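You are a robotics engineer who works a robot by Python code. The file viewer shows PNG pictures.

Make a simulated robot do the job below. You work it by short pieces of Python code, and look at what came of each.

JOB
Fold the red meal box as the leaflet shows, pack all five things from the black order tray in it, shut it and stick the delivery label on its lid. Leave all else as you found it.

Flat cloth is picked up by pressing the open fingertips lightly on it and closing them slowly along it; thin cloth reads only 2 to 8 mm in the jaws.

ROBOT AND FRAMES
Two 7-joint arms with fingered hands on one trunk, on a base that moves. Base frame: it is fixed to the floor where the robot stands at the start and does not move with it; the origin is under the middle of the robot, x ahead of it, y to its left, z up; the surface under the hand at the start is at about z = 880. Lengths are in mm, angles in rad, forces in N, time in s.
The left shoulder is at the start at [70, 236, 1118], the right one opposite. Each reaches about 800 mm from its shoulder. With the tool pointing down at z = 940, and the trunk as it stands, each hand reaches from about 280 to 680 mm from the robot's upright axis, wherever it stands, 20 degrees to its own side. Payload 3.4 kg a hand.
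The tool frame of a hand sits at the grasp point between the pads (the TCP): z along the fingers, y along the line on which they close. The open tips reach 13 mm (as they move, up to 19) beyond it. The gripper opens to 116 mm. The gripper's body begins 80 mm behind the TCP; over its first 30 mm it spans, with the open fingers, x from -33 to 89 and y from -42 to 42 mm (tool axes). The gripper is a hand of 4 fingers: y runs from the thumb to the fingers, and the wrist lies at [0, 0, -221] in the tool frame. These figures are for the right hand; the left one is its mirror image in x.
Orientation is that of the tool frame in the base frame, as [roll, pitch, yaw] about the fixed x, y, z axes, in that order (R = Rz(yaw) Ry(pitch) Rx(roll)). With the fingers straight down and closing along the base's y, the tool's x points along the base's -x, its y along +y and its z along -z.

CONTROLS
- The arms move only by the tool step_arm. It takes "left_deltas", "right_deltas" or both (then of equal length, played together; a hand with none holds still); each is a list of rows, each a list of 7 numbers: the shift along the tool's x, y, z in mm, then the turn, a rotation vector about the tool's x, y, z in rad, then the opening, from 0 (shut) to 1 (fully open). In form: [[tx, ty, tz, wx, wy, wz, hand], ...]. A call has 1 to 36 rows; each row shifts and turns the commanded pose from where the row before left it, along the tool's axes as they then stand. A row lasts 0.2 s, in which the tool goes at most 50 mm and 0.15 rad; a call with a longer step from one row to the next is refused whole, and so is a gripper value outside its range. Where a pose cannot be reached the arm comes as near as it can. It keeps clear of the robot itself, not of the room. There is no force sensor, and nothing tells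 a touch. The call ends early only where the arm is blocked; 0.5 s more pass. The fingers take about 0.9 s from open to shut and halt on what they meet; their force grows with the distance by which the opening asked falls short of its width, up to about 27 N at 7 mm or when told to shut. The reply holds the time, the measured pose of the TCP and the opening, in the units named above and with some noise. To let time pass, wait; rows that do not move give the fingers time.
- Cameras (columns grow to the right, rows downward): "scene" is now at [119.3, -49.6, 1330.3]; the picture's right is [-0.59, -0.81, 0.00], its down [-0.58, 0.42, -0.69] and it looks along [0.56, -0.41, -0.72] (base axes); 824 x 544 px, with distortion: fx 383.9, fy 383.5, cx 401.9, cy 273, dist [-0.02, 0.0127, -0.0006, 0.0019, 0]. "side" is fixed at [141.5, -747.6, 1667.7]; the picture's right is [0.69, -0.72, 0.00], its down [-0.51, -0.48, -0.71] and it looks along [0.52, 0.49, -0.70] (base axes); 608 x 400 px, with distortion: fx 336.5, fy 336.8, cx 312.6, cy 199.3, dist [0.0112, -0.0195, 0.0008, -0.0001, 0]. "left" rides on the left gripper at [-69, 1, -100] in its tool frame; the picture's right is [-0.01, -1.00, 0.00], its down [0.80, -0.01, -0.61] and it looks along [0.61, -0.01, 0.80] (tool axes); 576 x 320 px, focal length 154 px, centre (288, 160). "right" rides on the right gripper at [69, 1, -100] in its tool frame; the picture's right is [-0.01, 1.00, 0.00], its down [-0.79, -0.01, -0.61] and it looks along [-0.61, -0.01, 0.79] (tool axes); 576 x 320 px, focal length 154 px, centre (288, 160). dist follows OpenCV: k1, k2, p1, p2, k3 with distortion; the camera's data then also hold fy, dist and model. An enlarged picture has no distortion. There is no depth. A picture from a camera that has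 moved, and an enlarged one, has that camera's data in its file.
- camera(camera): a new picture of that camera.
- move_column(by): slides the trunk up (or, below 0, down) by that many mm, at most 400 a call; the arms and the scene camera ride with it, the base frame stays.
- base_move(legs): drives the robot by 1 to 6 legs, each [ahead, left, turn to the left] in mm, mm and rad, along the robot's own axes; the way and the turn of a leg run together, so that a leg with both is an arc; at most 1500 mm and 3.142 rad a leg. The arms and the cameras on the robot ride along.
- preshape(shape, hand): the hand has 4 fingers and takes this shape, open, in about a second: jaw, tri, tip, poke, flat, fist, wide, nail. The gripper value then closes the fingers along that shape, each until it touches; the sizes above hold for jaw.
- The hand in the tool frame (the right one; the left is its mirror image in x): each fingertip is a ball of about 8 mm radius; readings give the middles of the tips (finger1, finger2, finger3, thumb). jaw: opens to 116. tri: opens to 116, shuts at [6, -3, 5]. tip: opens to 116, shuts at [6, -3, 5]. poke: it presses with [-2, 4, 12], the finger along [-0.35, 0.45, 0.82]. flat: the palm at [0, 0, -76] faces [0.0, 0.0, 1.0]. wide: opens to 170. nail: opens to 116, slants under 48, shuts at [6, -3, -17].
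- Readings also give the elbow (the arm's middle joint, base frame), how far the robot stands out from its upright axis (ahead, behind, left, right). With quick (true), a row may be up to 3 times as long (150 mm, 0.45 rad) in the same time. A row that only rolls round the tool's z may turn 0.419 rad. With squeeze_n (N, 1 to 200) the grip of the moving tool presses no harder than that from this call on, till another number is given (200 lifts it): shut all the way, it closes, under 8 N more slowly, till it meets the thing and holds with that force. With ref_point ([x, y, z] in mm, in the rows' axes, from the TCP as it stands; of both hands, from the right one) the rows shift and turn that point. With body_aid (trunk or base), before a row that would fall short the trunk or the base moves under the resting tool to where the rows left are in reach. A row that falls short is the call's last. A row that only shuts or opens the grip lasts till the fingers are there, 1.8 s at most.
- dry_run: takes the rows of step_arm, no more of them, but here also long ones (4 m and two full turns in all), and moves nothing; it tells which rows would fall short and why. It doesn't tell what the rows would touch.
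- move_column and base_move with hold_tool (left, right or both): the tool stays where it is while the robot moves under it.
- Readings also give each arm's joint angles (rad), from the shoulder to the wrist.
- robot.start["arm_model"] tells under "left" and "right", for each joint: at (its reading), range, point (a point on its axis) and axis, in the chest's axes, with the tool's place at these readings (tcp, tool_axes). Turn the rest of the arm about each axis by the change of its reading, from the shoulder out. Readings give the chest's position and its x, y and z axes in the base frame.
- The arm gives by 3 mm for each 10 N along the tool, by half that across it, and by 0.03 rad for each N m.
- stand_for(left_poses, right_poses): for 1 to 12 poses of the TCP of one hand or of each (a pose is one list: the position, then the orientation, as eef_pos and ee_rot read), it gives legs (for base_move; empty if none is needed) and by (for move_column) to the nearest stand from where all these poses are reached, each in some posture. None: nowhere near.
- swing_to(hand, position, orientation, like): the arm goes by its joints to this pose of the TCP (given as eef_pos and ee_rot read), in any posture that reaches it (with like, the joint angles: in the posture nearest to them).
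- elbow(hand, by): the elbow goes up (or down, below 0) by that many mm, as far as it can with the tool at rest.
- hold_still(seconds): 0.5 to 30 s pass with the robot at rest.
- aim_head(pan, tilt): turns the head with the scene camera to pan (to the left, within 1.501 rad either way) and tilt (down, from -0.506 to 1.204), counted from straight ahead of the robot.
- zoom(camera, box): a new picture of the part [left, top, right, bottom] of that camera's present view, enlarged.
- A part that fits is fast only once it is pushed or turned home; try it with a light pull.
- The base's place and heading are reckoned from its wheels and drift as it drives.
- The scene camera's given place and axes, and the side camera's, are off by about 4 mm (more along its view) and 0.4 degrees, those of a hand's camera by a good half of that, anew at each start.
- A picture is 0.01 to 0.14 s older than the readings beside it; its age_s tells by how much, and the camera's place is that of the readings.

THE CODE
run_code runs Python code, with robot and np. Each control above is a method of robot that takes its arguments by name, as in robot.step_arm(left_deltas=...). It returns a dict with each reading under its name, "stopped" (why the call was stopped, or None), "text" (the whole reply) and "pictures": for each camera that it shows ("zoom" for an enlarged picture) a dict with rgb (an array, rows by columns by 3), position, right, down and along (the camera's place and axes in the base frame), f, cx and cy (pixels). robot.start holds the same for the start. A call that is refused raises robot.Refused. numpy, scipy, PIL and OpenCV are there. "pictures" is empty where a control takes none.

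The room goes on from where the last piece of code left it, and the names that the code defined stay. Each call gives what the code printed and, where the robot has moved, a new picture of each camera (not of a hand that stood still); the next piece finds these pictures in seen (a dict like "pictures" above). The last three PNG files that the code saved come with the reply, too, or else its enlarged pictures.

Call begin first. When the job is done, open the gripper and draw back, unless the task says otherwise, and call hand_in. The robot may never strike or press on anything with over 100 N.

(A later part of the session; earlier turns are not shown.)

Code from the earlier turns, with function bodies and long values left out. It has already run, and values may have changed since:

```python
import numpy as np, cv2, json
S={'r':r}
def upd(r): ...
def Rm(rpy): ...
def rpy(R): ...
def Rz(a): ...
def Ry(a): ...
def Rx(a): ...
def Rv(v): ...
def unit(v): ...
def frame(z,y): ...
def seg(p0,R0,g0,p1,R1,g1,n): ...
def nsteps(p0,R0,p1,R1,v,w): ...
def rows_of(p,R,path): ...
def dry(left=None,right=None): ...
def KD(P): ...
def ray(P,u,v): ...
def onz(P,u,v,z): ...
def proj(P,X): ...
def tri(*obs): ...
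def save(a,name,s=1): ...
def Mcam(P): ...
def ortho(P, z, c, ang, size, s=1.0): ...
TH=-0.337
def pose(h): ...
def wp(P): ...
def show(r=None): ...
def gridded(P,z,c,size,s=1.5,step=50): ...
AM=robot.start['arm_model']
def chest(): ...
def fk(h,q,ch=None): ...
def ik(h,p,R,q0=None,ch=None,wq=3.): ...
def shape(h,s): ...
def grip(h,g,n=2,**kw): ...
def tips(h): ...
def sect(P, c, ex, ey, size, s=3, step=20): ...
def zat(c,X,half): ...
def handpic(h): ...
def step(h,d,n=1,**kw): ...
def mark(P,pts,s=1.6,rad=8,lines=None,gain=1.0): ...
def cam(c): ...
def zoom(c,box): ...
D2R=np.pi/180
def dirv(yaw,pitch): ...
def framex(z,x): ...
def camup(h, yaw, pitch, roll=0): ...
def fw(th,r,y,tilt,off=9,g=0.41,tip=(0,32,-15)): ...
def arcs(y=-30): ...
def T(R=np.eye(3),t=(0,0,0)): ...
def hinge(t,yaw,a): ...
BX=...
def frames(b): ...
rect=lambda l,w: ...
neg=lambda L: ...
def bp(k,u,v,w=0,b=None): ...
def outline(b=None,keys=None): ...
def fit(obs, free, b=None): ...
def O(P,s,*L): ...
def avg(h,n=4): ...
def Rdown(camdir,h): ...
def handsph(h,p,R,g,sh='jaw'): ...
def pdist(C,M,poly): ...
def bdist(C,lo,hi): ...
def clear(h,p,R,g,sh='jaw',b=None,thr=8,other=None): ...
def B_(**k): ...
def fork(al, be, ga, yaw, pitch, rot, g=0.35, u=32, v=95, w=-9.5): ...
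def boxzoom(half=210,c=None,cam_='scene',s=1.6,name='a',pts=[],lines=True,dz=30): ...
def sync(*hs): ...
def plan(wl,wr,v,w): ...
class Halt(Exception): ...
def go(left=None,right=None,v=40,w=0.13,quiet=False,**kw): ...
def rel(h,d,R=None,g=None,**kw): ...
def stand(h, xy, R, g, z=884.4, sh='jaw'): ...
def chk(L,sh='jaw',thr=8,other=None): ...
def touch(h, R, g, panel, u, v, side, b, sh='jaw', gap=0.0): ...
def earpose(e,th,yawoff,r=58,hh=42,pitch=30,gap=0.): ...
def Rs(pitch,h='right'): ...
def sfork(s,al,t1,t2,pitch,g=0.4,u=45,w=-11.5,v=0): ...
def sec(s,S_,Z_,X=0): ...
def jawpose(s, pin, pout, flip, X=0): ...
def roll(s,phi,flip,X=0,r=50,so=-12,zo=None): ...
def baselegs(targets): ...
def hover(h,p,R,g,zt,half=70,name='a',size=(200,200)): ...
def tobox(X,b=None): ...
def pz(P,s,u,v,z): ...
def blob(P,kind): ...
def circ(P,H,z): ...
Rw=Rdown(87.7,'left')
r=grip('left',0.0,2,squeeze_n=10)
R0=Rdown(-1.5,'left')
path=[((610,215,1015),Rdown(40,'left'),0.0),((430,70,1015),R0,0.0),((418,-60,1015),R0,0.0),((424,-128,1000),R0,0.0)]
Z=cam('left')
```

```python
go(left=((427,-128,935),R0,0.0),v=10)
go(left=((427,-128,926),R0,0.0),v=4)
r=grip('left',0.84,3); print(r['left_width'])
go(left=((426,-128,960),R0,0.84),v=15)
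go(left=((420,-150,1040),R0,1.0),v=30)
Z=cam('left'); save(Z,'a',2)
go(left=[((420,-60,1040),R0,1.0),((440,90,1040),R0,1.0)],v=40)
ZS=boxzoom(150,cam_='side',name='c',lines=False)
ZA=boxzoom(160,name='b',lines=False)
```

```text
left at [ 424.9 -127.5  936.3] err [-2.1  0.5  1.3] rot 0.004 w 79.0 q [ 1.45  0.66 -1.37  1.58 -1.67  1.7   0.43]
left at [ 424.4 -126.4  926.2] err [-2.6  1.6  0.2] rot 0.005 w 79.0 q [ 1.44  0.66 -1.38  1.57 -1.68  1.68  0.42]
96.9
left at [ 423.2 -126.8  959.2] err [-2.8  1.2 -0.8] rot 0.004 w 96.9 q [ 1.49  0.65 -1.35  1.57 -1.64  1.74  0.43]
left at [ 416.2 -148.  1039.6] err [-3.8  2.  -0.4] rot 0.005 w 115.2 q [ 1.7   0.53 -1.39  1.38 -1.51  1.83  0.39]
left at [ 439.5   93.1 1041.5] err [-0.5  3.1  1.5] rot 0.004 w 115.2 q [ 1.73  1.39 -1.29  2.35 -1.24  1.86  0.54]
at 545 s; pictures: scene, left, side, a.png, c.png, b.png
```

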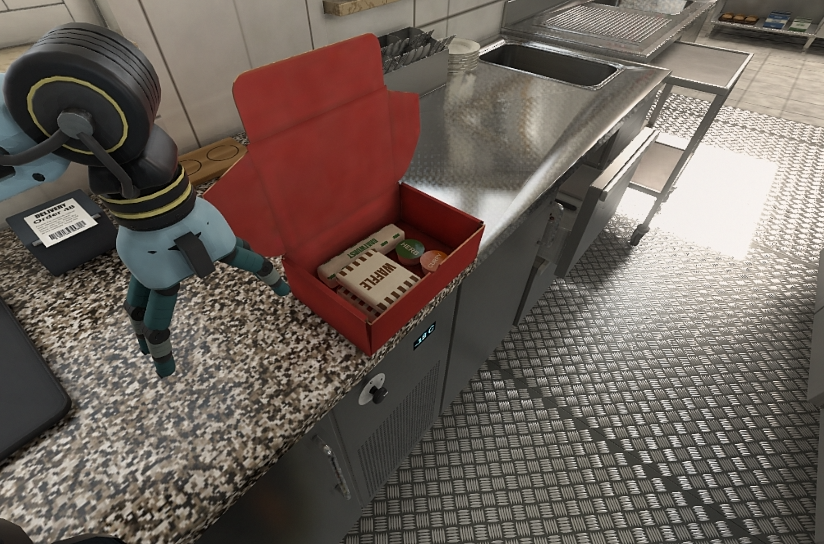

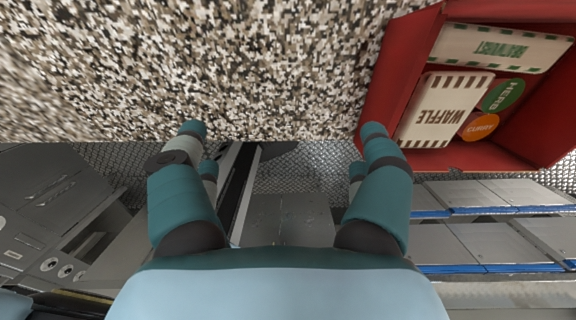

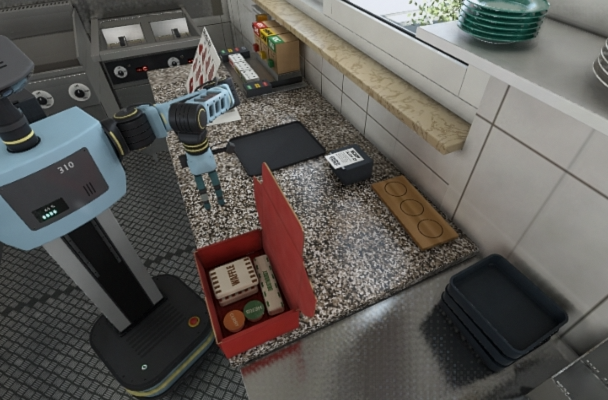

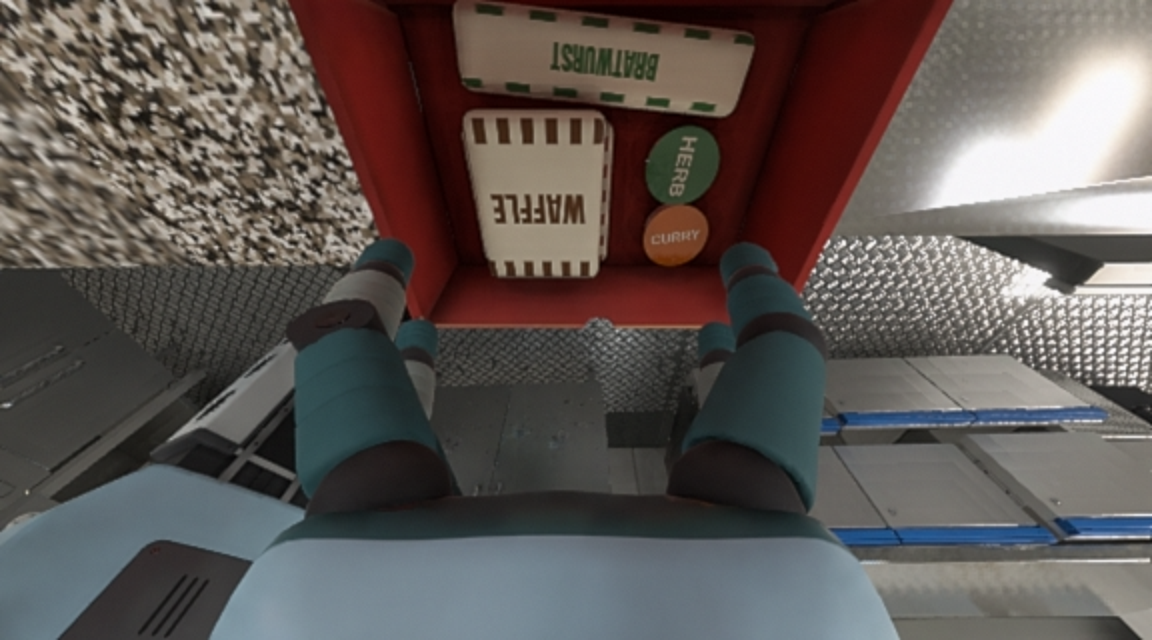

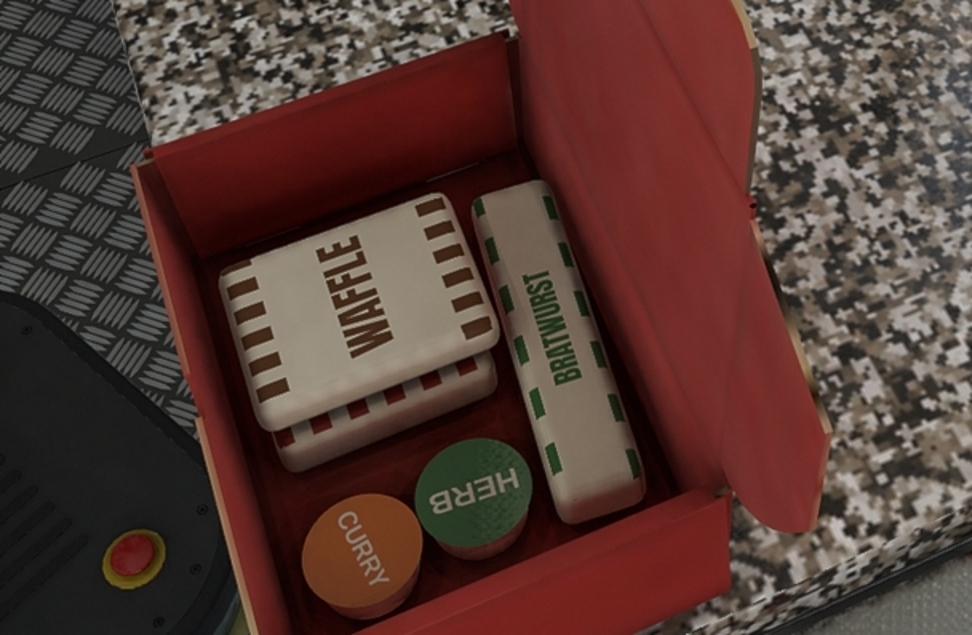

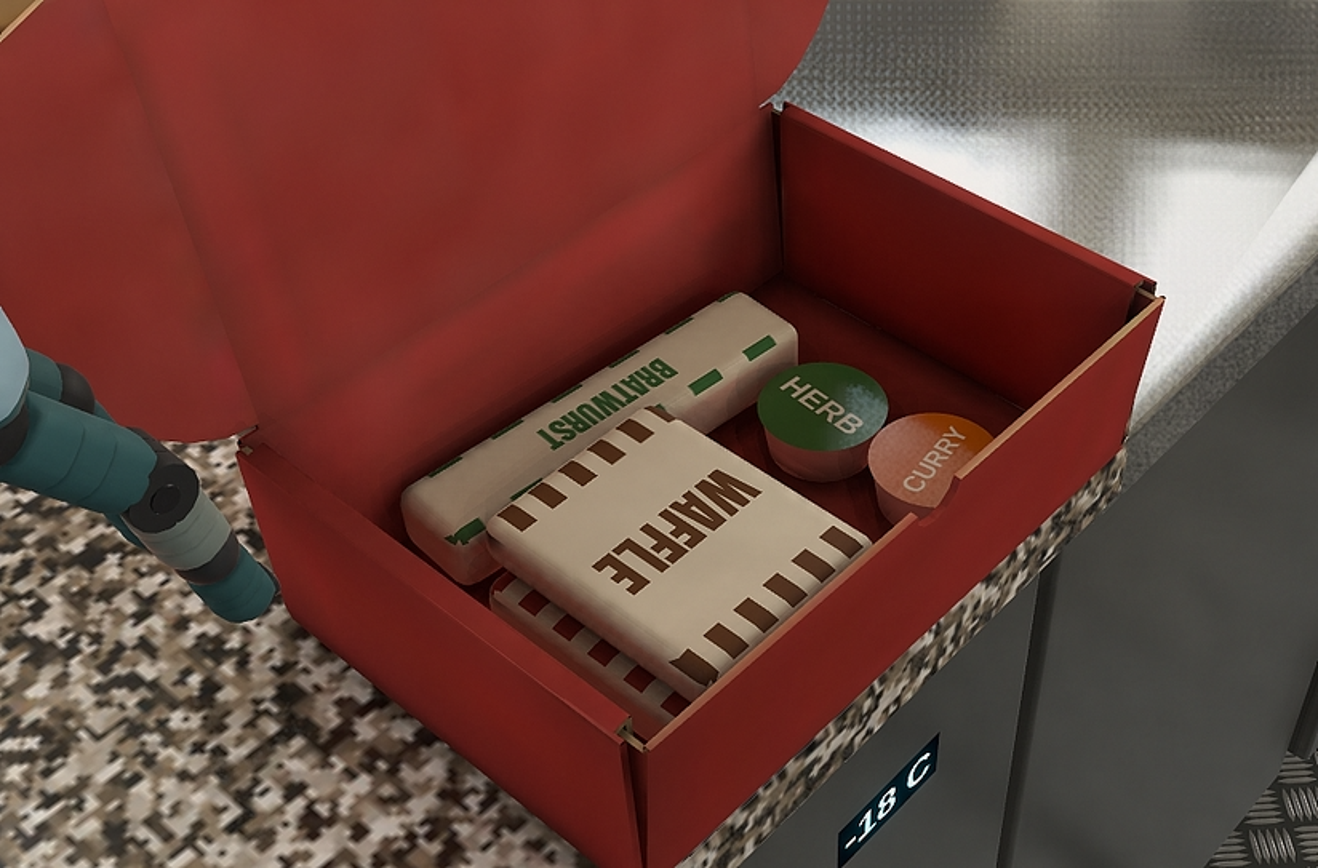

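```python
upd(robot.aim_head(pan=1.5,tilt=0.6))
Pq=cam('scene'); save(Pq,'c',1.5)
Zd=zat('scene',[930,140,950],75); save(Zd,'b',1.6)
Zl=zat('scene',[560,740,1000],150); save(Zl,'a',1.8)
```

```text
at 547 s; pictures: scene, side, c.png, b.png, a.png
```

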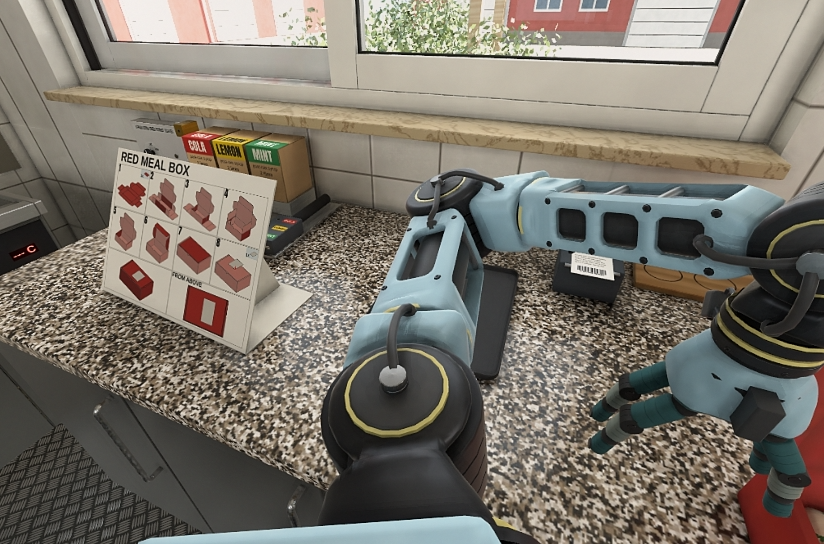

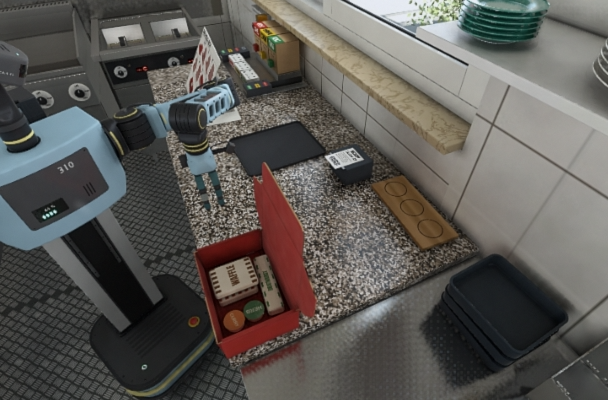

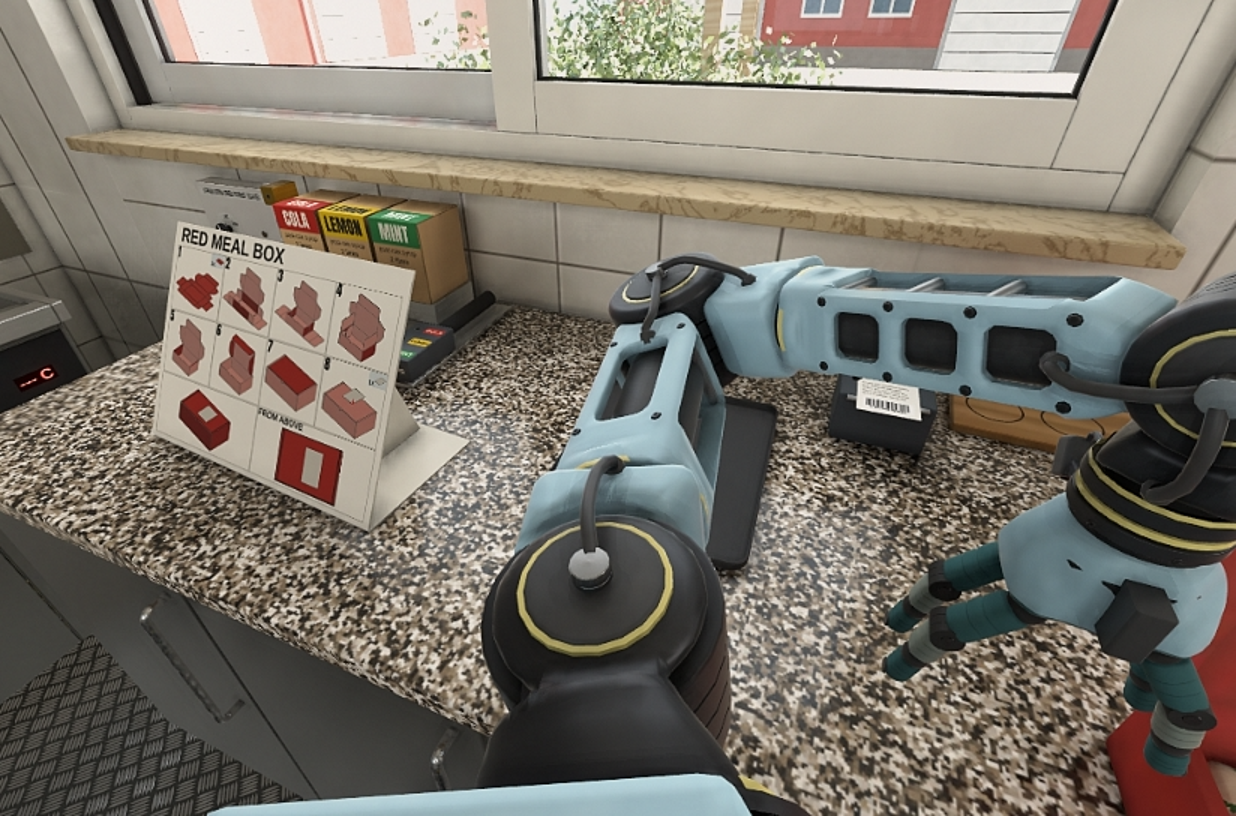

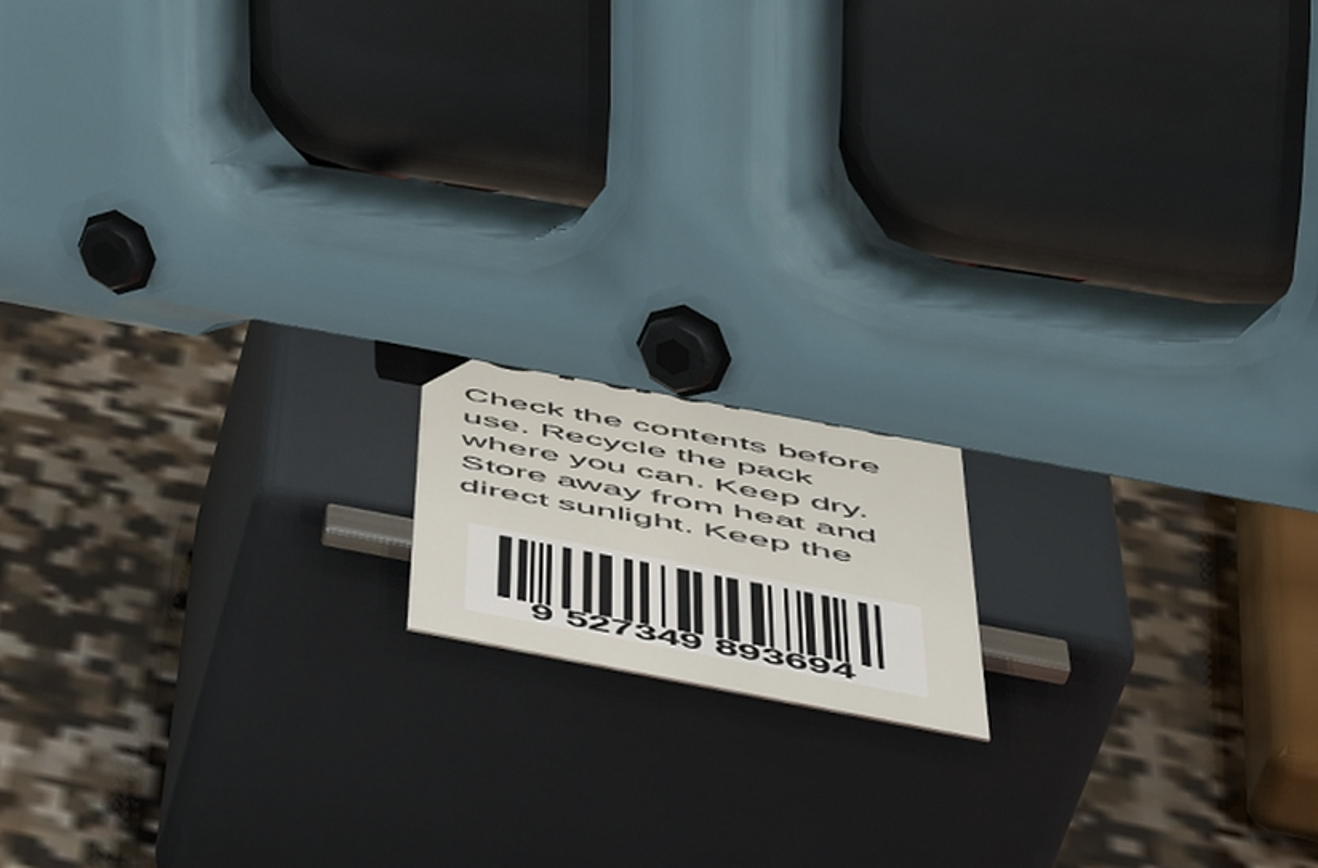

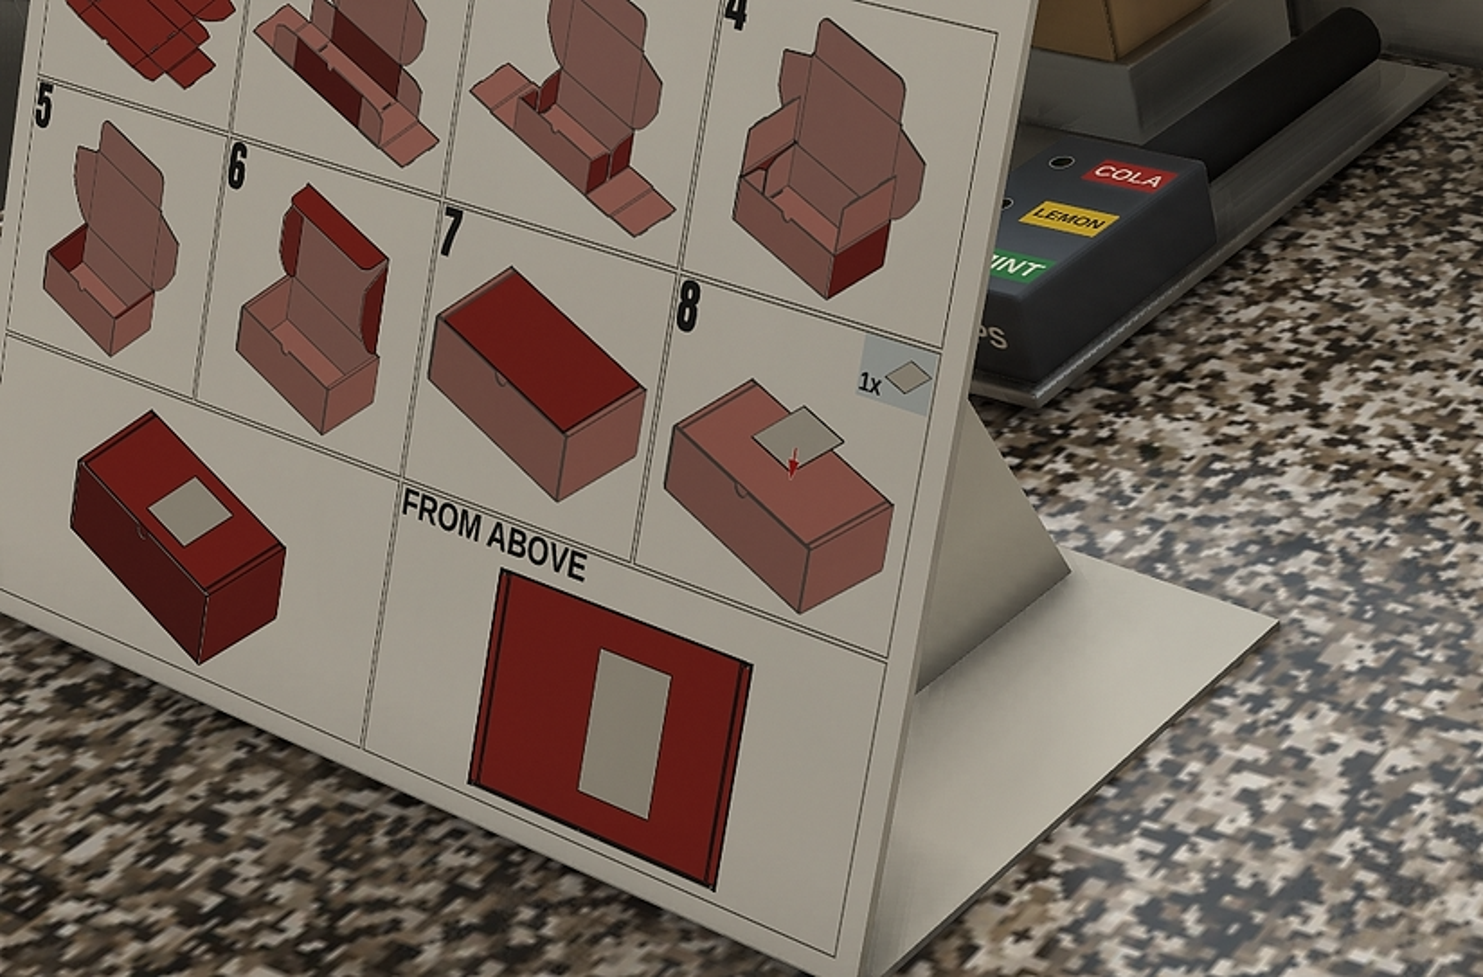

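```python
Hm=cv2.getPerspectiveTransform(np.float32([(502,568),(753,663),(715,890),(468,783)]),np.float32([(89,134),(89,-134),(-89,-134),(-89,134)]))
print(cv2.perspectiveTransform(np.float32([[(600,648),(671,676),(649,820),(578,790)]]),Hm).round(1))
print(AM['left']['range'],AM['right']['range'])
print(S['r'].keys())
```

```text
[[[ 56.5  18.6]
  [ 56.2 -57. ]
  [-58.  -58.6]
  [-58.1  17.5]]]
[[-1.15192, 2.96706], [-0.40143, 2.56563], [-2.56563, 2.56563], [0.03491, 2.51327], [-2.86234, 2.86234], [-2.00713, 2.00713], [-3.00197, 3.00197]] [[-1.15192, 2.96706], [-0.40143, 2.56563], [-2.56563, 2.56563], [0.03491, 2.51327], [-2.86234, 2.86234], [-2.00713, 2.00713], [-3.00197, 3.00197]]
dict_keys(['stopped', 'text', 'time_s', 'left_eef_pos', 'left_ee_rot', 'left_width', 'left_shape', 'left_fingertips', 'left_joint angles', 'left_elbow', 'right_eef_pos', 'right_ee_rot', 'right_width', 'right_shape', 'right_fingertips', 'right_joint angles', 'right_elbow', 'trunk travel left (down, up)', 'robot x, y, heading', 'stands out', 'chest position', 'chest axes', 'head pan, tilt', 'pictures'])
at 547 s; pictures: none, as the robot has not moved
```

```python
def wingpose(s,ang,pitch,camup=True,u=52,v=108,g=0.,b=None,back=0,h=None):
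    h=h or ('left' if s=='L' else 'right'); k='w'+s; b=dict(b or BX); b[k]=ang; M=frames(b)[k]; sg=-1 if s=='L' else 1
    eu=M[:3,0]; ev=M[:3,1]*sg; c=M[:3,3]+eu*u+ev*v; a=pitch*D2R
    z=-eu*np.cos(a)-ev*np.sin(a); cu=-eu*np.sin(a)+ev*np.cos(a)   # cu: the upper side of the hand
    cd=cu if camup else -cu
    R=framex(z,cd if h=='right' else -cd); return (c-(5+back)*z,R,g),b
c0,C0=chest(); b0=S['r']['robot x, y, heading']; C0u=Rz(-(b0[2]-TH))@C0; print(C0u.round(2),S['r']['trunk travel left (down, up)'])
def chat(x,y,hd,z): return np.array([x+2*np.cos(hd*D2R),y+2*np.sin(hd*D2R),z]),Rz(hd*D2R)@C0u
def ikbest(h,p,R,ch,n=6):
    rs=np.random.RandomState(0); best=None; sg=1
    for i in range(n):
        q0=np.array([1.2,0.8,-1.3,1.5,rs.uniform(-2,2),rs.uniform(-1.5,1.5),rs.uniform(-2.5,2.5)])
        q,e=ik(h,p,R,q0,ch,wq=0.5); 
        if best is None or e<best[1]-0.3: best=(q,e)
    return best
def track(h,L,ch,q0):
    out=[]; q=q0
    for t in L:
        q,e=ik(h,t[0],t[1],q,ch); out.append((q,e))
    return out
for bx in (-40,20):
  for cz in (1150,1250):
    ch=chat(bx,-170,0,cz)
    for pit in (30,45):
        L=[wingpose('L',a,pit)[0] for a in (0,25,50,75,100,120,140)]
        q,e=ikbest('left',*L[0][:2],ch); T_=track('left',L,ch,q)
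        print(bx,cz,pit,[round(e,1) for q,e in T_],T_[0][0].round(2),T_[-1][0].round(2))
for pit in (30,45):
    for a in (0,90,120,140):
        t,b=wingpose('L',a,pit); print(pit,a,t[0].round(),clear('left',*t,b=b,thr=12))
```

```text
[[ 1. -0.  0.]
 [ 0.  1. -0.]
 [-0.  0.  1.]] [-652.0, 288.0]
-40 1150 30 [np.float64(0.0), np.float64(0.1), np.float64(0.1), np.float64(0.1), np.float64(0.1), np.float64(0.1), np.float64(26.6)] [ 1.18  0.58 -0.57  1.01  1.89 -1.73  0.44] [ 0.74 -0.38 -0.6   1.56 -1.02 -1.99  2.44]
-40 1150 45 [np.float64(0.0), np.float64(0.1), np.float64(0.1), np.float64(0.1), np.float64(0.0), np.float64(46.7), np.float64(82.6)] [ 1.39  0.62 -0.89  1.01  1.9  -1.73  0.48] [ 1.63 -0.37 -1.08  0.49  0.41 -1.99  2.98]
-40 1250 30 [np.float64(0.0), np.float64(15.3), np.float64(0.5), np.float64(0.2), np.float64(0.1), np.float64(0.2), np.float64(0.1)] [ 1.75  0.69 -2.21  0.98 -0.05  1.3   2.97] [ 0.63 -0.31 -0.7   1.47 -0.93 -1.99  2.67]
-40 1250 45 [np.float64(0.0), np.float64(0.1), np.float64(0.1), np.float64(0.1), np.float64(0.0), np.float64(25.5), np.float64(15.6)] [ 1.21  0.66 -0.93  1.07  1.88 -1.58  0.36] [ 0.64 -0.38 -0.51  1.5  -0.82 -1.99  2.58]
20 1150 30 [np.float64(0.0), np.float64(0.1), np.float64(0.1), np.float64(13.9), np.float64(13.5), np.float64(89.3), np.float64(43.1)] [ 1.04  0.85 -0.64  1.42  2.11 -1.57  0.56] [ 0.5  -0.38 -0.7   1.84 -1.21 -1.99  2.32]
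20 1150 45 [np.float64(0.0), np.float64(0.1), np.float64(0.1), np.float64(0.1), np.float64(12.3), np.float64(88.1), np.float64(130.4)] [ 1.36  0.89 -1.01  1.43  2.09 -1.58  0.61] [ 1.84 -0.38 -1.6   0.43  1.1  -1.99  2.98]
20 1250 30 [np.float64(0.0), np.float64(33.9), np.float64(0.3), np.float64(14.6), np.float64(0.1), np.float64(0.2), np.float64(0.0)] [ 1.96  0.89 -2.38  1.4  -0.05  1.12  2.95] [ 0.38 -0.38 -0.73  1.71 -1.18 -1.99  2.54]
20 1250 45 [np.float64(0.0), np.float64(0.1), np.float64(0.1), np.float64(0.1), np.float64(0.1), np.float64(61.6), np.float64(33.2)] [ 1.17  0.93 -1.06  1.47  2.04 -1.42  0.47] [ 0.37 -0.38 -0.6   1.8  -1.   -1.99  2.49]
30 0 [ 535.    8. 1074.] wL:tip+- -1
30 90 [ 478.  -48. 1077.] wL:tip-+ -1
30 120 [ 485.  -76. 1077.] wL:tip-+ -1
30 140 [ 498.  -91. 1076.] lid:fin-- 11, wL:tip-+ -1
45 0 [ 535.    7. 1075.] wL:tip+- -1
45 90 [ 479.  -48. 1078.] wL:tip++ -1
45 120 [ 486.  -75. 1078.] wL:tip-+ -1
45 140 [ 498.  -90. 1077.] lid:fin-- 4, wL:tip++ -1
at 547 s; pictures: none, as the robot has not moved
```

```python
import time
def marg(h,q):
    rg=np.array(AM[h]['range']); return min((q-rg[:,0]).min(),(rg[:,1]-q).min())
t0=time.time()
for by in (-170,-240):
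 for bx in (-40,10):
  for cz in (1270,1370):
    ch=chat(bx,by,0,cz)
    for pit in (25,38):
        L=[wingpose('L',a,pit)[0] for a in (0,20,40,60,80,100,120,140)]
        q,e=ik('left',*L[0][:2],np.array([1.0,0.7,-0.8,1.2,1.9,-1.5,0.4]),ch); T_=track('left',L,ch,q)
        print(by,bx,cz,pit,[int(e) for q,e in T_],round(min(marg('left',q) for q,e in T_),2),T_[0][0].round(2),T_[-1][0].round(2))
print(time.time()-t0)
```

```text
-170 -40 1270 25 [0, 0, 0, 0, 0, 0, 0, 0] 0.03 [ 1.    0.61 -0.7   0.92  2.03 -1.57  0.15] [ 0.62 -0.24 -0.81  1.44 -0.89 -1.98  2.78]
-170 -40 1270 38 [0, 0, 0, 0, 0, 0, 0, 0] 0.02 [ 1.09  0.63 -0.8   1.02  1.89 -1.57  0.27] [ 0.61 -0.34 -0.62  1.47 -0.85 -1.99  2.67]
-170 -40 1370 25 [0, 0, 0, 0, 0, 0, 0, 0] 0.02 [ 0.97  0.46 -0.74  0.56  1.98 -1.57 -0.15] [ 0.36 -0.38 -0.61  1.25 -1.19 -1.65  2.92]
-170 -40 1370 38 [0, 0, 0, 0, 0, 0, 0, 0] 0.03 [ 0.98  0.55 -0.84  0.82  1.86 -1.49  0.04] [ 0.58 -0.18 -0.8   1.34 -0.61 -1.9   2.97]
-170 10 1270 25 [0, 0, 0, 0, 3, 0, 0, 0] 0.02 [ 0.8   0.79 -0.65  1.29  2.1  -1.47  0.25] [ 0.42 -0.28 -0.81  1.64 -1.11 -1.99  2.67]
-170 10 1270 38 [0, 0, 0, 0, 0, 0, 0, 5] 0.02 [ 0.93  0.82 -0.75  1.37  1.95 -1.49  0.39] [ 0.4  -0.38 -0.65  1.69 -1.05 -1.99  2.56]
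-170 10 1370 25 [0, 0, 0, 0, 0, 0, 0, 0] 0.02 [ 0.72  0.68 -0.69  1.07  2.05 -1.44  0.01] [ 0.16 -0.38 -0.66  1.46 -1.31 -1.67  2.86]
-170 10 1370 38 [0, 0, 0, 0, 0, 0, 0, 0] 0.04 [ 0.8   0.75 -0.8   1.22  1.91 -1.39  0.18] [ 0.41 -0.17 -0.82  1.55 -0.75 -1.97  2.91]
-240 -40 1270 25 [0, 0, 0, 0, 0, 0, 0, 0] 0.08 [ 1.1   0.62 -0.7   0.65  2.02 -1.75 -0.01] [ 0.52 -0.08 -0.72  1.68 -0.9  -1.93  2.66]
-240 -40 1270 38 [0, 0, 0, 0, 0, 0, 0, 0] 0.02 [ 1.14  0.68 -0.79  0.83  1.9  -1.7   0.11] [ 0.55 -0.17 -0.57  1.69 -0.78 -1.99  2.56]
-240 -40 1370 25 [9, 55, 123, 189, 245, 226, 182, 141] 0.02 [ 1.12  0.44 -0.76  0.2   1.95 -1.73 -0.36] [ 1.11 -0.38  2.55  0.05  2.38 -1.27 -2.89]
-240 -40 1370 38 [0, 0, 0, 0, 0, 0, 0, 0] 0.1 [ 1.07  0.55 -0.83  0.55  1.86 -1.62 -0.15] [ 0.52  0.03 -0.76  1.56 -0.53 -1.9   2.91]
-240 10 1270 25 [0, 0, 0, 0, 22, 86, 161, 241] 0.02 [ 0.84  0.84 -0.62  1.11  2.14 -1.62  0.13] [-1.13  2.04  0.36  2.49  2.84  1.54  0.81]
-240 10 1270 38 [0, 0, 0, 0, 0, 0, 0, 0] 0.02 [ 0.94  0.88 -0.72  1.23  2.   -1.61  0.24] [ 0.36 -0.24 -0.57  1.89 -0.99 -1.99  2.44]
-240 10 1370 25 [0, 0, 0, 0, 0, 0, 0, 0] 0.02 [ 0.78  0.71 -0.67  0.86  2.07 -1.61 -0.13] [ 0.43  0.13 -0.98  1.7   2.43  1.99 -0.12]
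-240 10 1370 38 [0, 0, 0, 0, 0, 0, 0, 0] 0.07 [ 0.82  0.8  -0.77  1.07  1.95 -1.52  0.03] [ 0.33  0.01 -0.73  1.77 -0.71 -1.94  2.82]
8.182009935379028
at 547 s; pictures: none, as the robot has not moved
```

```python
def wingp(s,ang,lag,camup=True,u=56,v=108,g=0.,b=None,back=0,pitch=0):
    (p,R,g),b=wingpose(s,ang,pitch,camup,u,v,g,b); c=p+5*R[:,2]; M=frames(b)['w'+s]; ev=M[:3,1]*(-1 if s=='L' else 1)
    R=Rv(ev*(-lag if s=='L' else lag)*D2R)@R; return (c-(5+back)*R[:,2],R,g),b
AN=(0,20,40,60,80,100,120,140); LG=(0,0,0,0,0,5,12,20)
for by in (-170,):
 for bx in (-60,-20,20):
  for cz in (1150,1230,1300):
    ch=chat(bx,by,0,cz)
    L=[wingp('L',a,l)[0] for a,l in zip(AN,LG)]
    q,e=ik('left',*L[0][:2],np.array([0.8,0.7,-0.6,1.2,2.1,-1.5,0.1]),ch); T_=track('left',L,ch,q)
    print(by,bx,cz,[int(e) for q,e in T_],round(min(marg('left',q) for q,e in T_),2),T_[0][0].round(2),T_[-1][0].round(2))
for a,l in zip(AN,LG):
    t,b=wingp('L',a,l); print(a,t[0].round(),t[1][:,2].round(2),clear('left',*t,b=b,thr=15))
```

```text
-170 -60 1150 [0, 0, 0, 0, 0, 0, 0, 0] 0.02 [ 1.08  0.51 -0.51  0.72  2.27 -1.67  0.18] [ 0.26 -0.38 -0.64  1.81 -1.41 -1.26  2.37]
-170 -60 1230 [0, 0, 0, 0, 0, 0, 0, 0] 0.02 [ 1.09  0.41 -0.54  0.4   2.21 -1.77 -0.08] [ 0.09 -0.38 -0.59  1.71 -1.57 -1.11  2.61]
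-170 -60 1300 [16, 55, 126, 186, 212, 193, 178, 172] 0.02 [ 1.07  0.34 -0.56  0.2   2.17 -1.78 -0.27] [ 0.79 -0.38  0.93  0.05  2.84 -1.28 -2.3 ]
-170 -20 1150 [0, 0, 0, 0, 13, 0, 0, 0] 0.02 [ 0.87  0.66 -0.46  1.1   2.35 -1.55  0.28] [ 0.13 -0.38 -0.73  1.94 -1.49 -1.27  2.34]
-170 -20 1230 [0, 0, 0, 0, 0, 0, 0, 0] 0.02 [ 0.8   0.59 -0.48  0.94  2.32 -1.6   0.08] [-0.06 -0.38 -0.66  1.84 -1.65 -1.1   2.6 ]
-170 -20 1300 [0, 0, 0, 0, 0, 0, 0, 0] 0.02 [ 0.82  0.49 -0.52  0.65  2.26 -1.69 -0.13] [-0.14 -0.38 -0.58  1.69 -1.79 -1.02  2.85]
-170 20 1150 [0, 0, 0, 22, 47, 12, 0, 0] 0.02 [ 0.7   0.77 -0.4   1.36  2.42 -1.46  0.32] [-0.02 -0.38 -0.82  2.06 -1.58 -1.27  2.32]
-170 20 1230 [0, 0, 0, 0, 9, 0, 0, 0] 0.02 [ 0.61  0.71 -0.43  1.23  2.38 -1.51  0.13] [-0.23 -0.38 -0.73  1.95 -1.75 -1.08  2.61]
-170 20 1300 [0, 0, 0, 0, 0, 1, 0, 0] 0.02 [ 0.59  0.63 -0.47  1.03  2.33 -1.57 -0.05] [-0.31 -0.38 -0.64  1.8  -1.89 -1.01  2.87]
0 [ 535.   13. 1072.] [-0.01 -1.   -0.  ] wL:tip++ -1
20 [ 514.    9. 1073.] [ 0.33 -0.94 -0.02] wL:tip++ -1
40 [ 496.   -1. 1074.] [ 0.63 -0.78 -0.04] wL:tip+- -1
60 [ 482.  -17. 1075.] [ 0.86 -0.51 -0.05] wL:tip-- -1
80 [ 475.  -37. 1075.] [ 0.98 -0.19 -0.05] wL:tip+- -1
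100 [ 474.  -58. 1075.] [ 1.    0.07 -0.06] wL:tip++ -1
120 [ 481.  -77. 1075.] [ 0.95  0.3  -0.05] wL:tip++ -1
140 [ 493.  -93. 1074.] [ 0.87  0.49 -0.05] wL:tip++ -2
at 547 s; pictures: none, as the robot has not moved
```

```python
upd(robot.move_column(by=100)); sync()
upd(robot.aim_head(pan=0.0,tilt=0.62))
legs=baselegs([(-40,267),(0,),(-40,-170)]); print(np.round(legs,2))
r=upd(robot.base_move(legs=legs)); print(r['stopped']); sync(); show()
ZA=boxzoom(260,dz=150,name='a')
```

```text
[[ -40.96  -85.65    0.  ]
 [   0.      0.      1.13]
 [   0.   -437.      0.  ]]
None
left [ 278.4   90.9 1139.4] z [-0.  0. -1.] y [-0.88  0.47  0.  ] w 115.2 jaw q [1.778, 1.386, -1.333, 2.34, -1.229, 1.857, 0.534] el [ 101.  321. 1268.]
right [ 322.3 -508.9 1170. ] z [ 0.    0.42 -0.91] y [0.01 0.91 0.42] w 33.8 jaw q [1.611, 1.538, -1.213, 1.923, -1.021, 1.744, 2.094] el [  50. -686. 1256.]
t 557.5 base [ -49.6 -173.8] -0.014 chest [ -47.9 -175.1 1247.1] stopped None
at 558 s; pictures: scene, right, left, side, a.png
```

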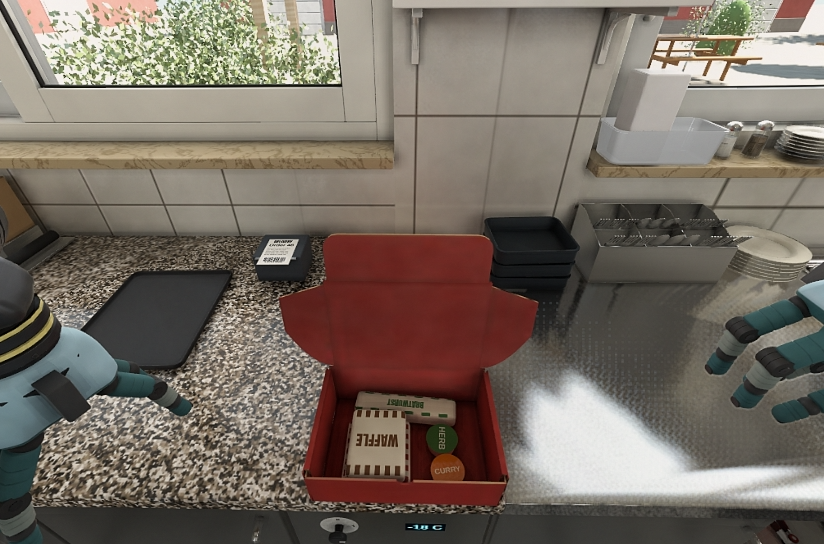

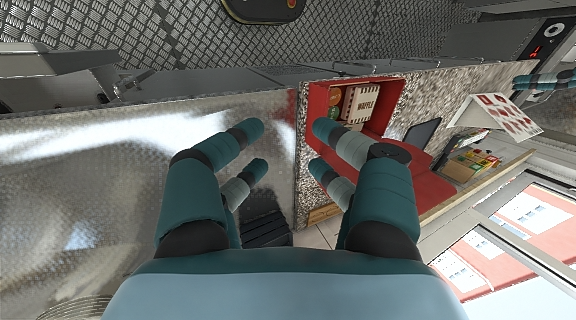

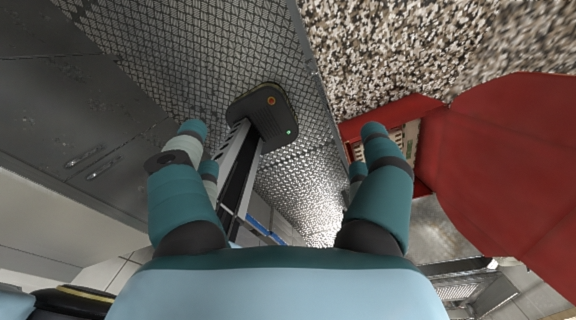

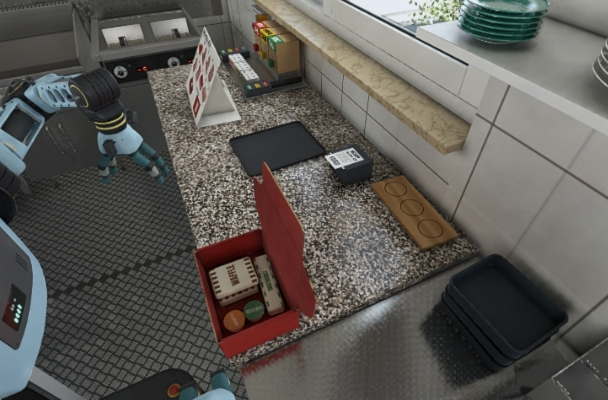

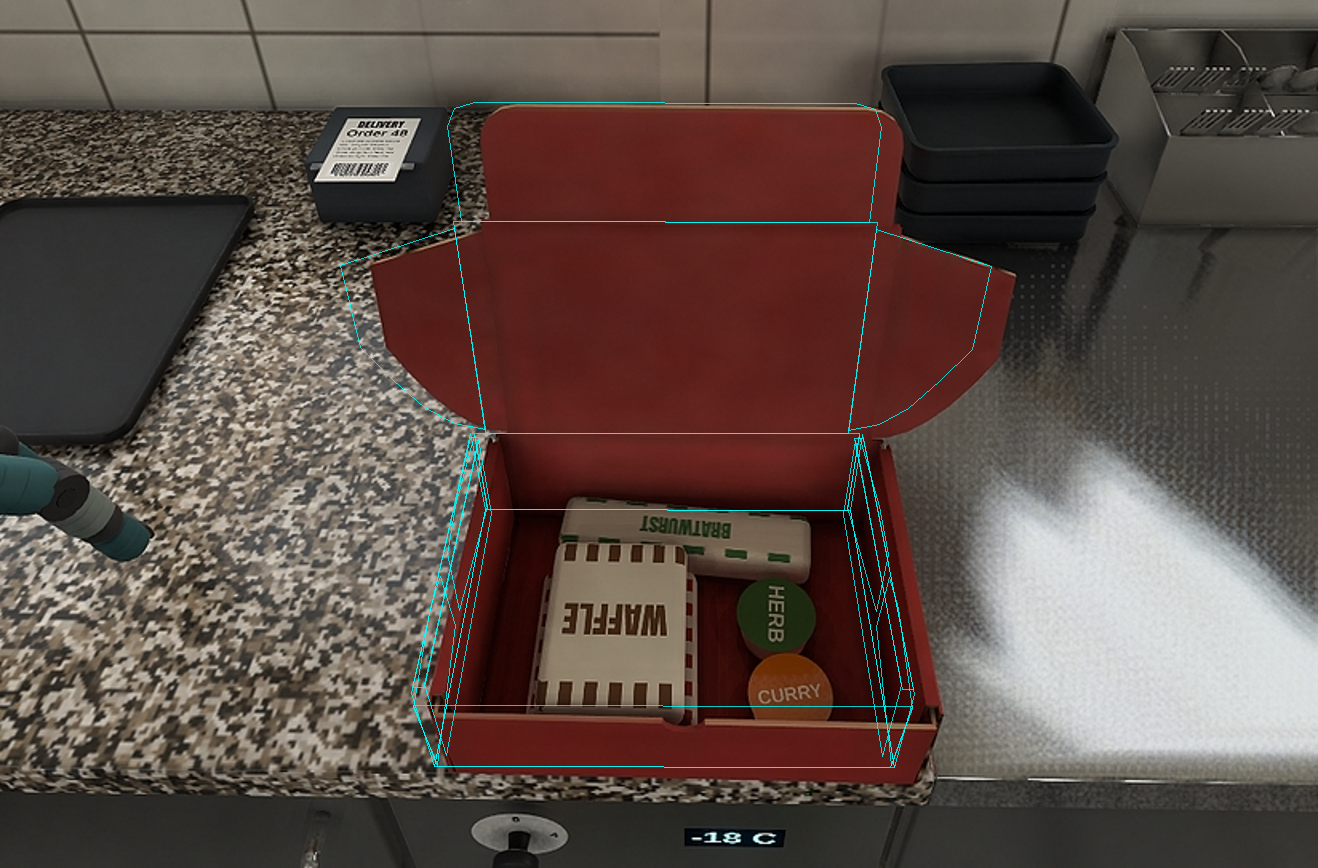

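```python
fit(O(ZA,1.6,(429,711,'F',81,-131),(937,724,'F',81,131),(455,768,'F',0,-131),(919,781,'F',0,131),(372,263,'wL',72,-141),(1016,274,'wR',72,141),(886,445,'sR',82,88),(486,441,'sL',82,-88)),['x','y','yaw','F','lid'])
Z=boxzoom(190,dz=130,name='a',s=1.8)
tL,_=wingp('L',0,0,back=110,g=0.3); tR,_=wingp('R',0,0,back=110,g=0.3)
print(tL,tR)
r_=dry(left=[((380,200,1120),None,0.3),tL],right=[((380,-560,1130),None,0.3),tR])
```

```text
{'x': 430.8, 'y': -183.4, 'yaw': -2.0, 'F': 85.7, 'lid': -4.1} res mm [ 2.1  0.6  0.2 -0.2  0.5  2.5 -4.4  1.1 -3.2 -0.7  1.  -1.5  0.3 -0.5
  3.9 -2.7]
(array([ 540.519,  107.518, 1071.52 ]), array([[-0.092,  0.995, -0.034],
       [ 0.003, -0.034, -0.999],
       [-0.996, -0.092, -0.   ]]), 0.3) (array([ 520.396, -481.138, 1071.52 ]), array([[ 0.092,  0.995,  0.034],
       [-0.003, -0.034,  0.999],
       [ 0.996, -0.092, -0.   ]]), 0.3)
left hand would fall short: row 2 (row 2: joint 7 at its end (1 is at the shoulder); short by 15.0 mm and 0.209 rad; no clear posture reaches the last pose from here; it does with the base 100.0 mm ahead and 0.0 to the left; it does with the tool turned by [0.384, -0.14, 0.332] rad about the base axes; with body_aid the robot looks for a place from which the rows are in reach)
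right hand would fall short: row 2 (row 2: joint 6 at its end (1 is at the shoulder); short by 69.0 mm and 0.768 rad; the last pose is in reach with the trunk moved by -100.0 mm; with body_aid the robot looks for a place from which the rows are in reach)
left fingertips at the last pose, as now bent (base frame): [[606.0, -108.0, 1085.0], [603.0, -106.0, 1047.0], [480.0, -59.0, 1059.0], [483.0, -61.0, 1096.0]]
right fingertips at the last pose, as now bent (base frame): [[359.0, -631.0, 1088.0], [355.0, -629.0, 1050.0], [309.0, -611.0, 1055.0], [312.0, -613.0, 1092.0]]
at 558 s; pictures: scene, side, a.png
```

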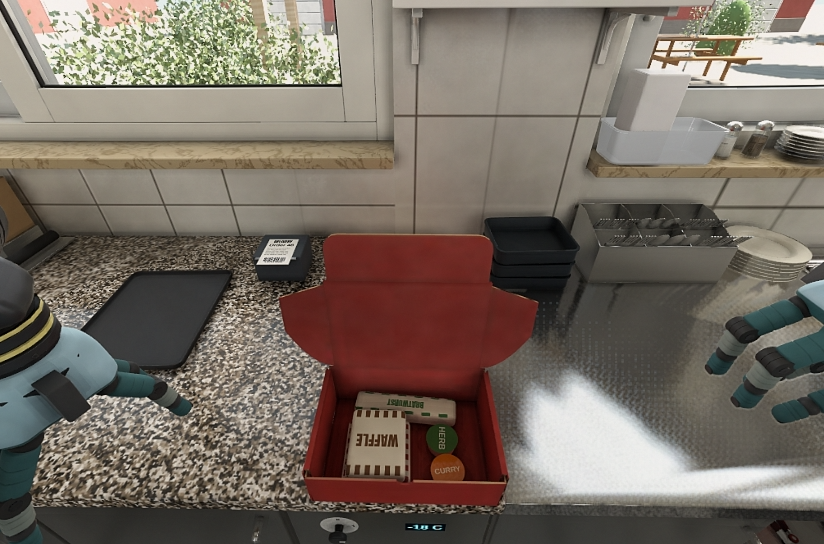

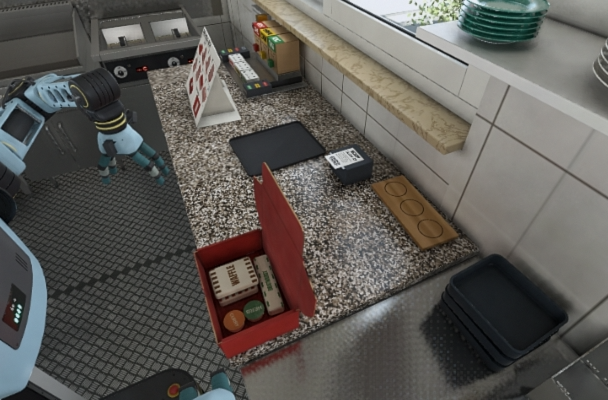

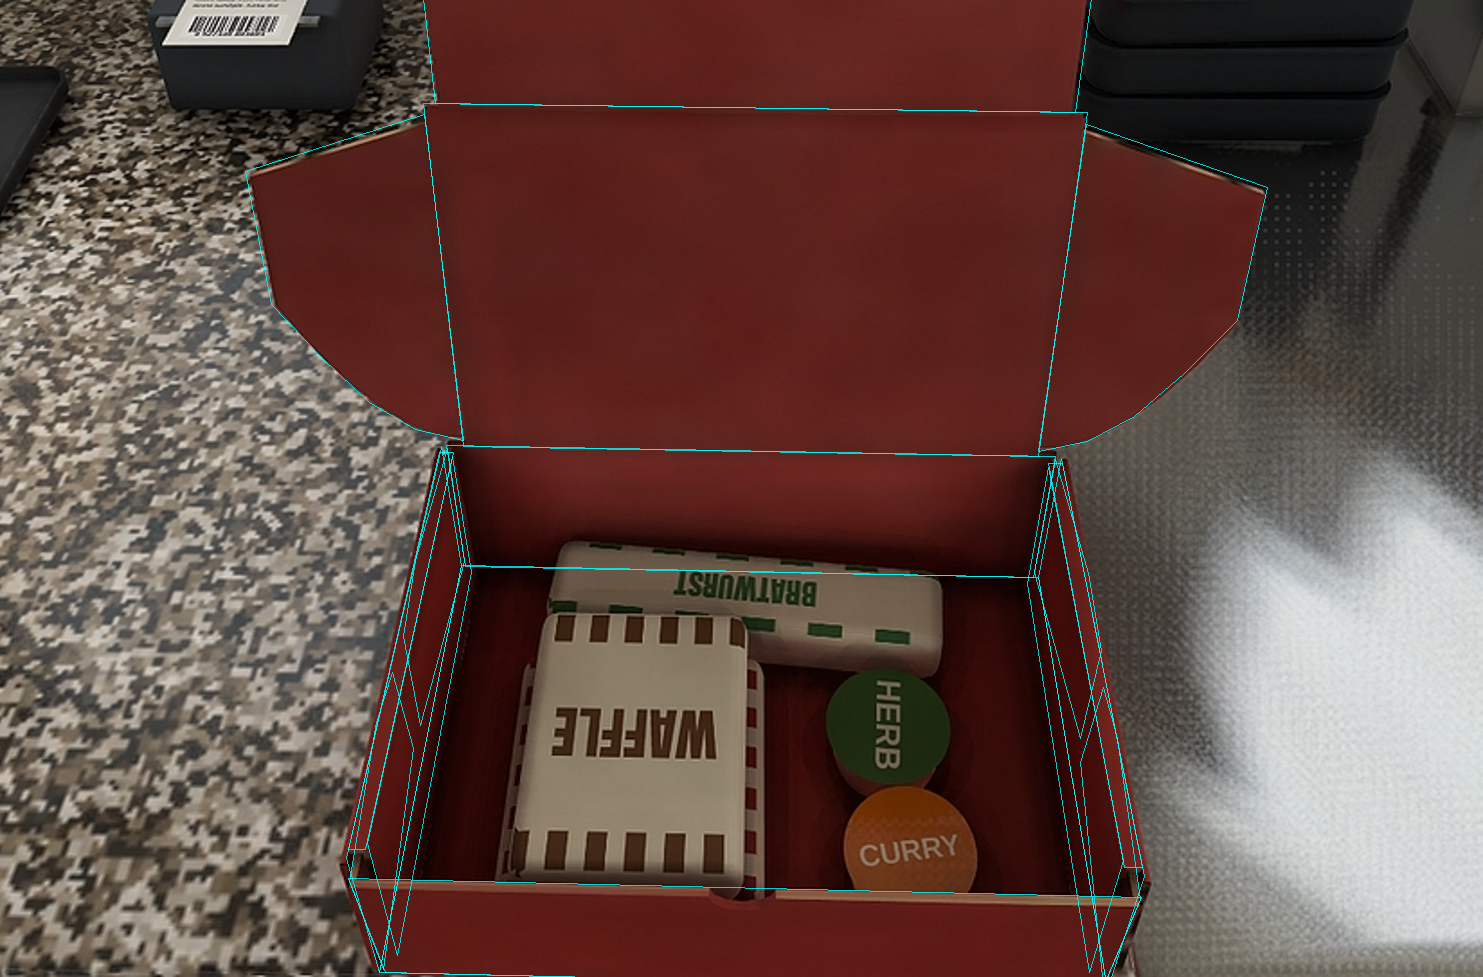

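```python
def dq(**k):
    rows,cur=plan(k.get('left'),k.get('right'),1e4,3)
    r=robot.dry_run(**{h+'_deltas':rows[h] for h in rows}); return r['text'].split('\n')[0]
AN=(0,15,30,45,60,75,90,105,120,130,140); LG=(-10,-8,-5,0,0,0,3,8,13,16,20)
for s,h in (('L','left'),('R','right')):
    sg=1 if s=='L' else -1
    for cu in (False,True):
        pre=wingp(s,0,-10,cu,back=50,g=0.3,v=112)[0]
        L=[((400,-183+sg*330,1120),pre[1],0.3),pre]+[wingp(s,a,l,cu,v=112)[0] for a,l in zip(AN,LG)]
        print(s,cu,dq(**{h:L}))
```

```text
L False every row is in reach
L True left hand would fall short: row 1, 2, 3, 4, 5, 6, 7, 8, 9, 10 (row 1: joint 4 at its end (1 is at the shoulder); short by 103.0 mm and 2.059 rad; another posture of the arm reaches the last pose; with body_aid the robot looks for a place from which the rows are in reach)
R False every row is in reach
R True every row is in reach
at 558 s; pictures: scene, side
```

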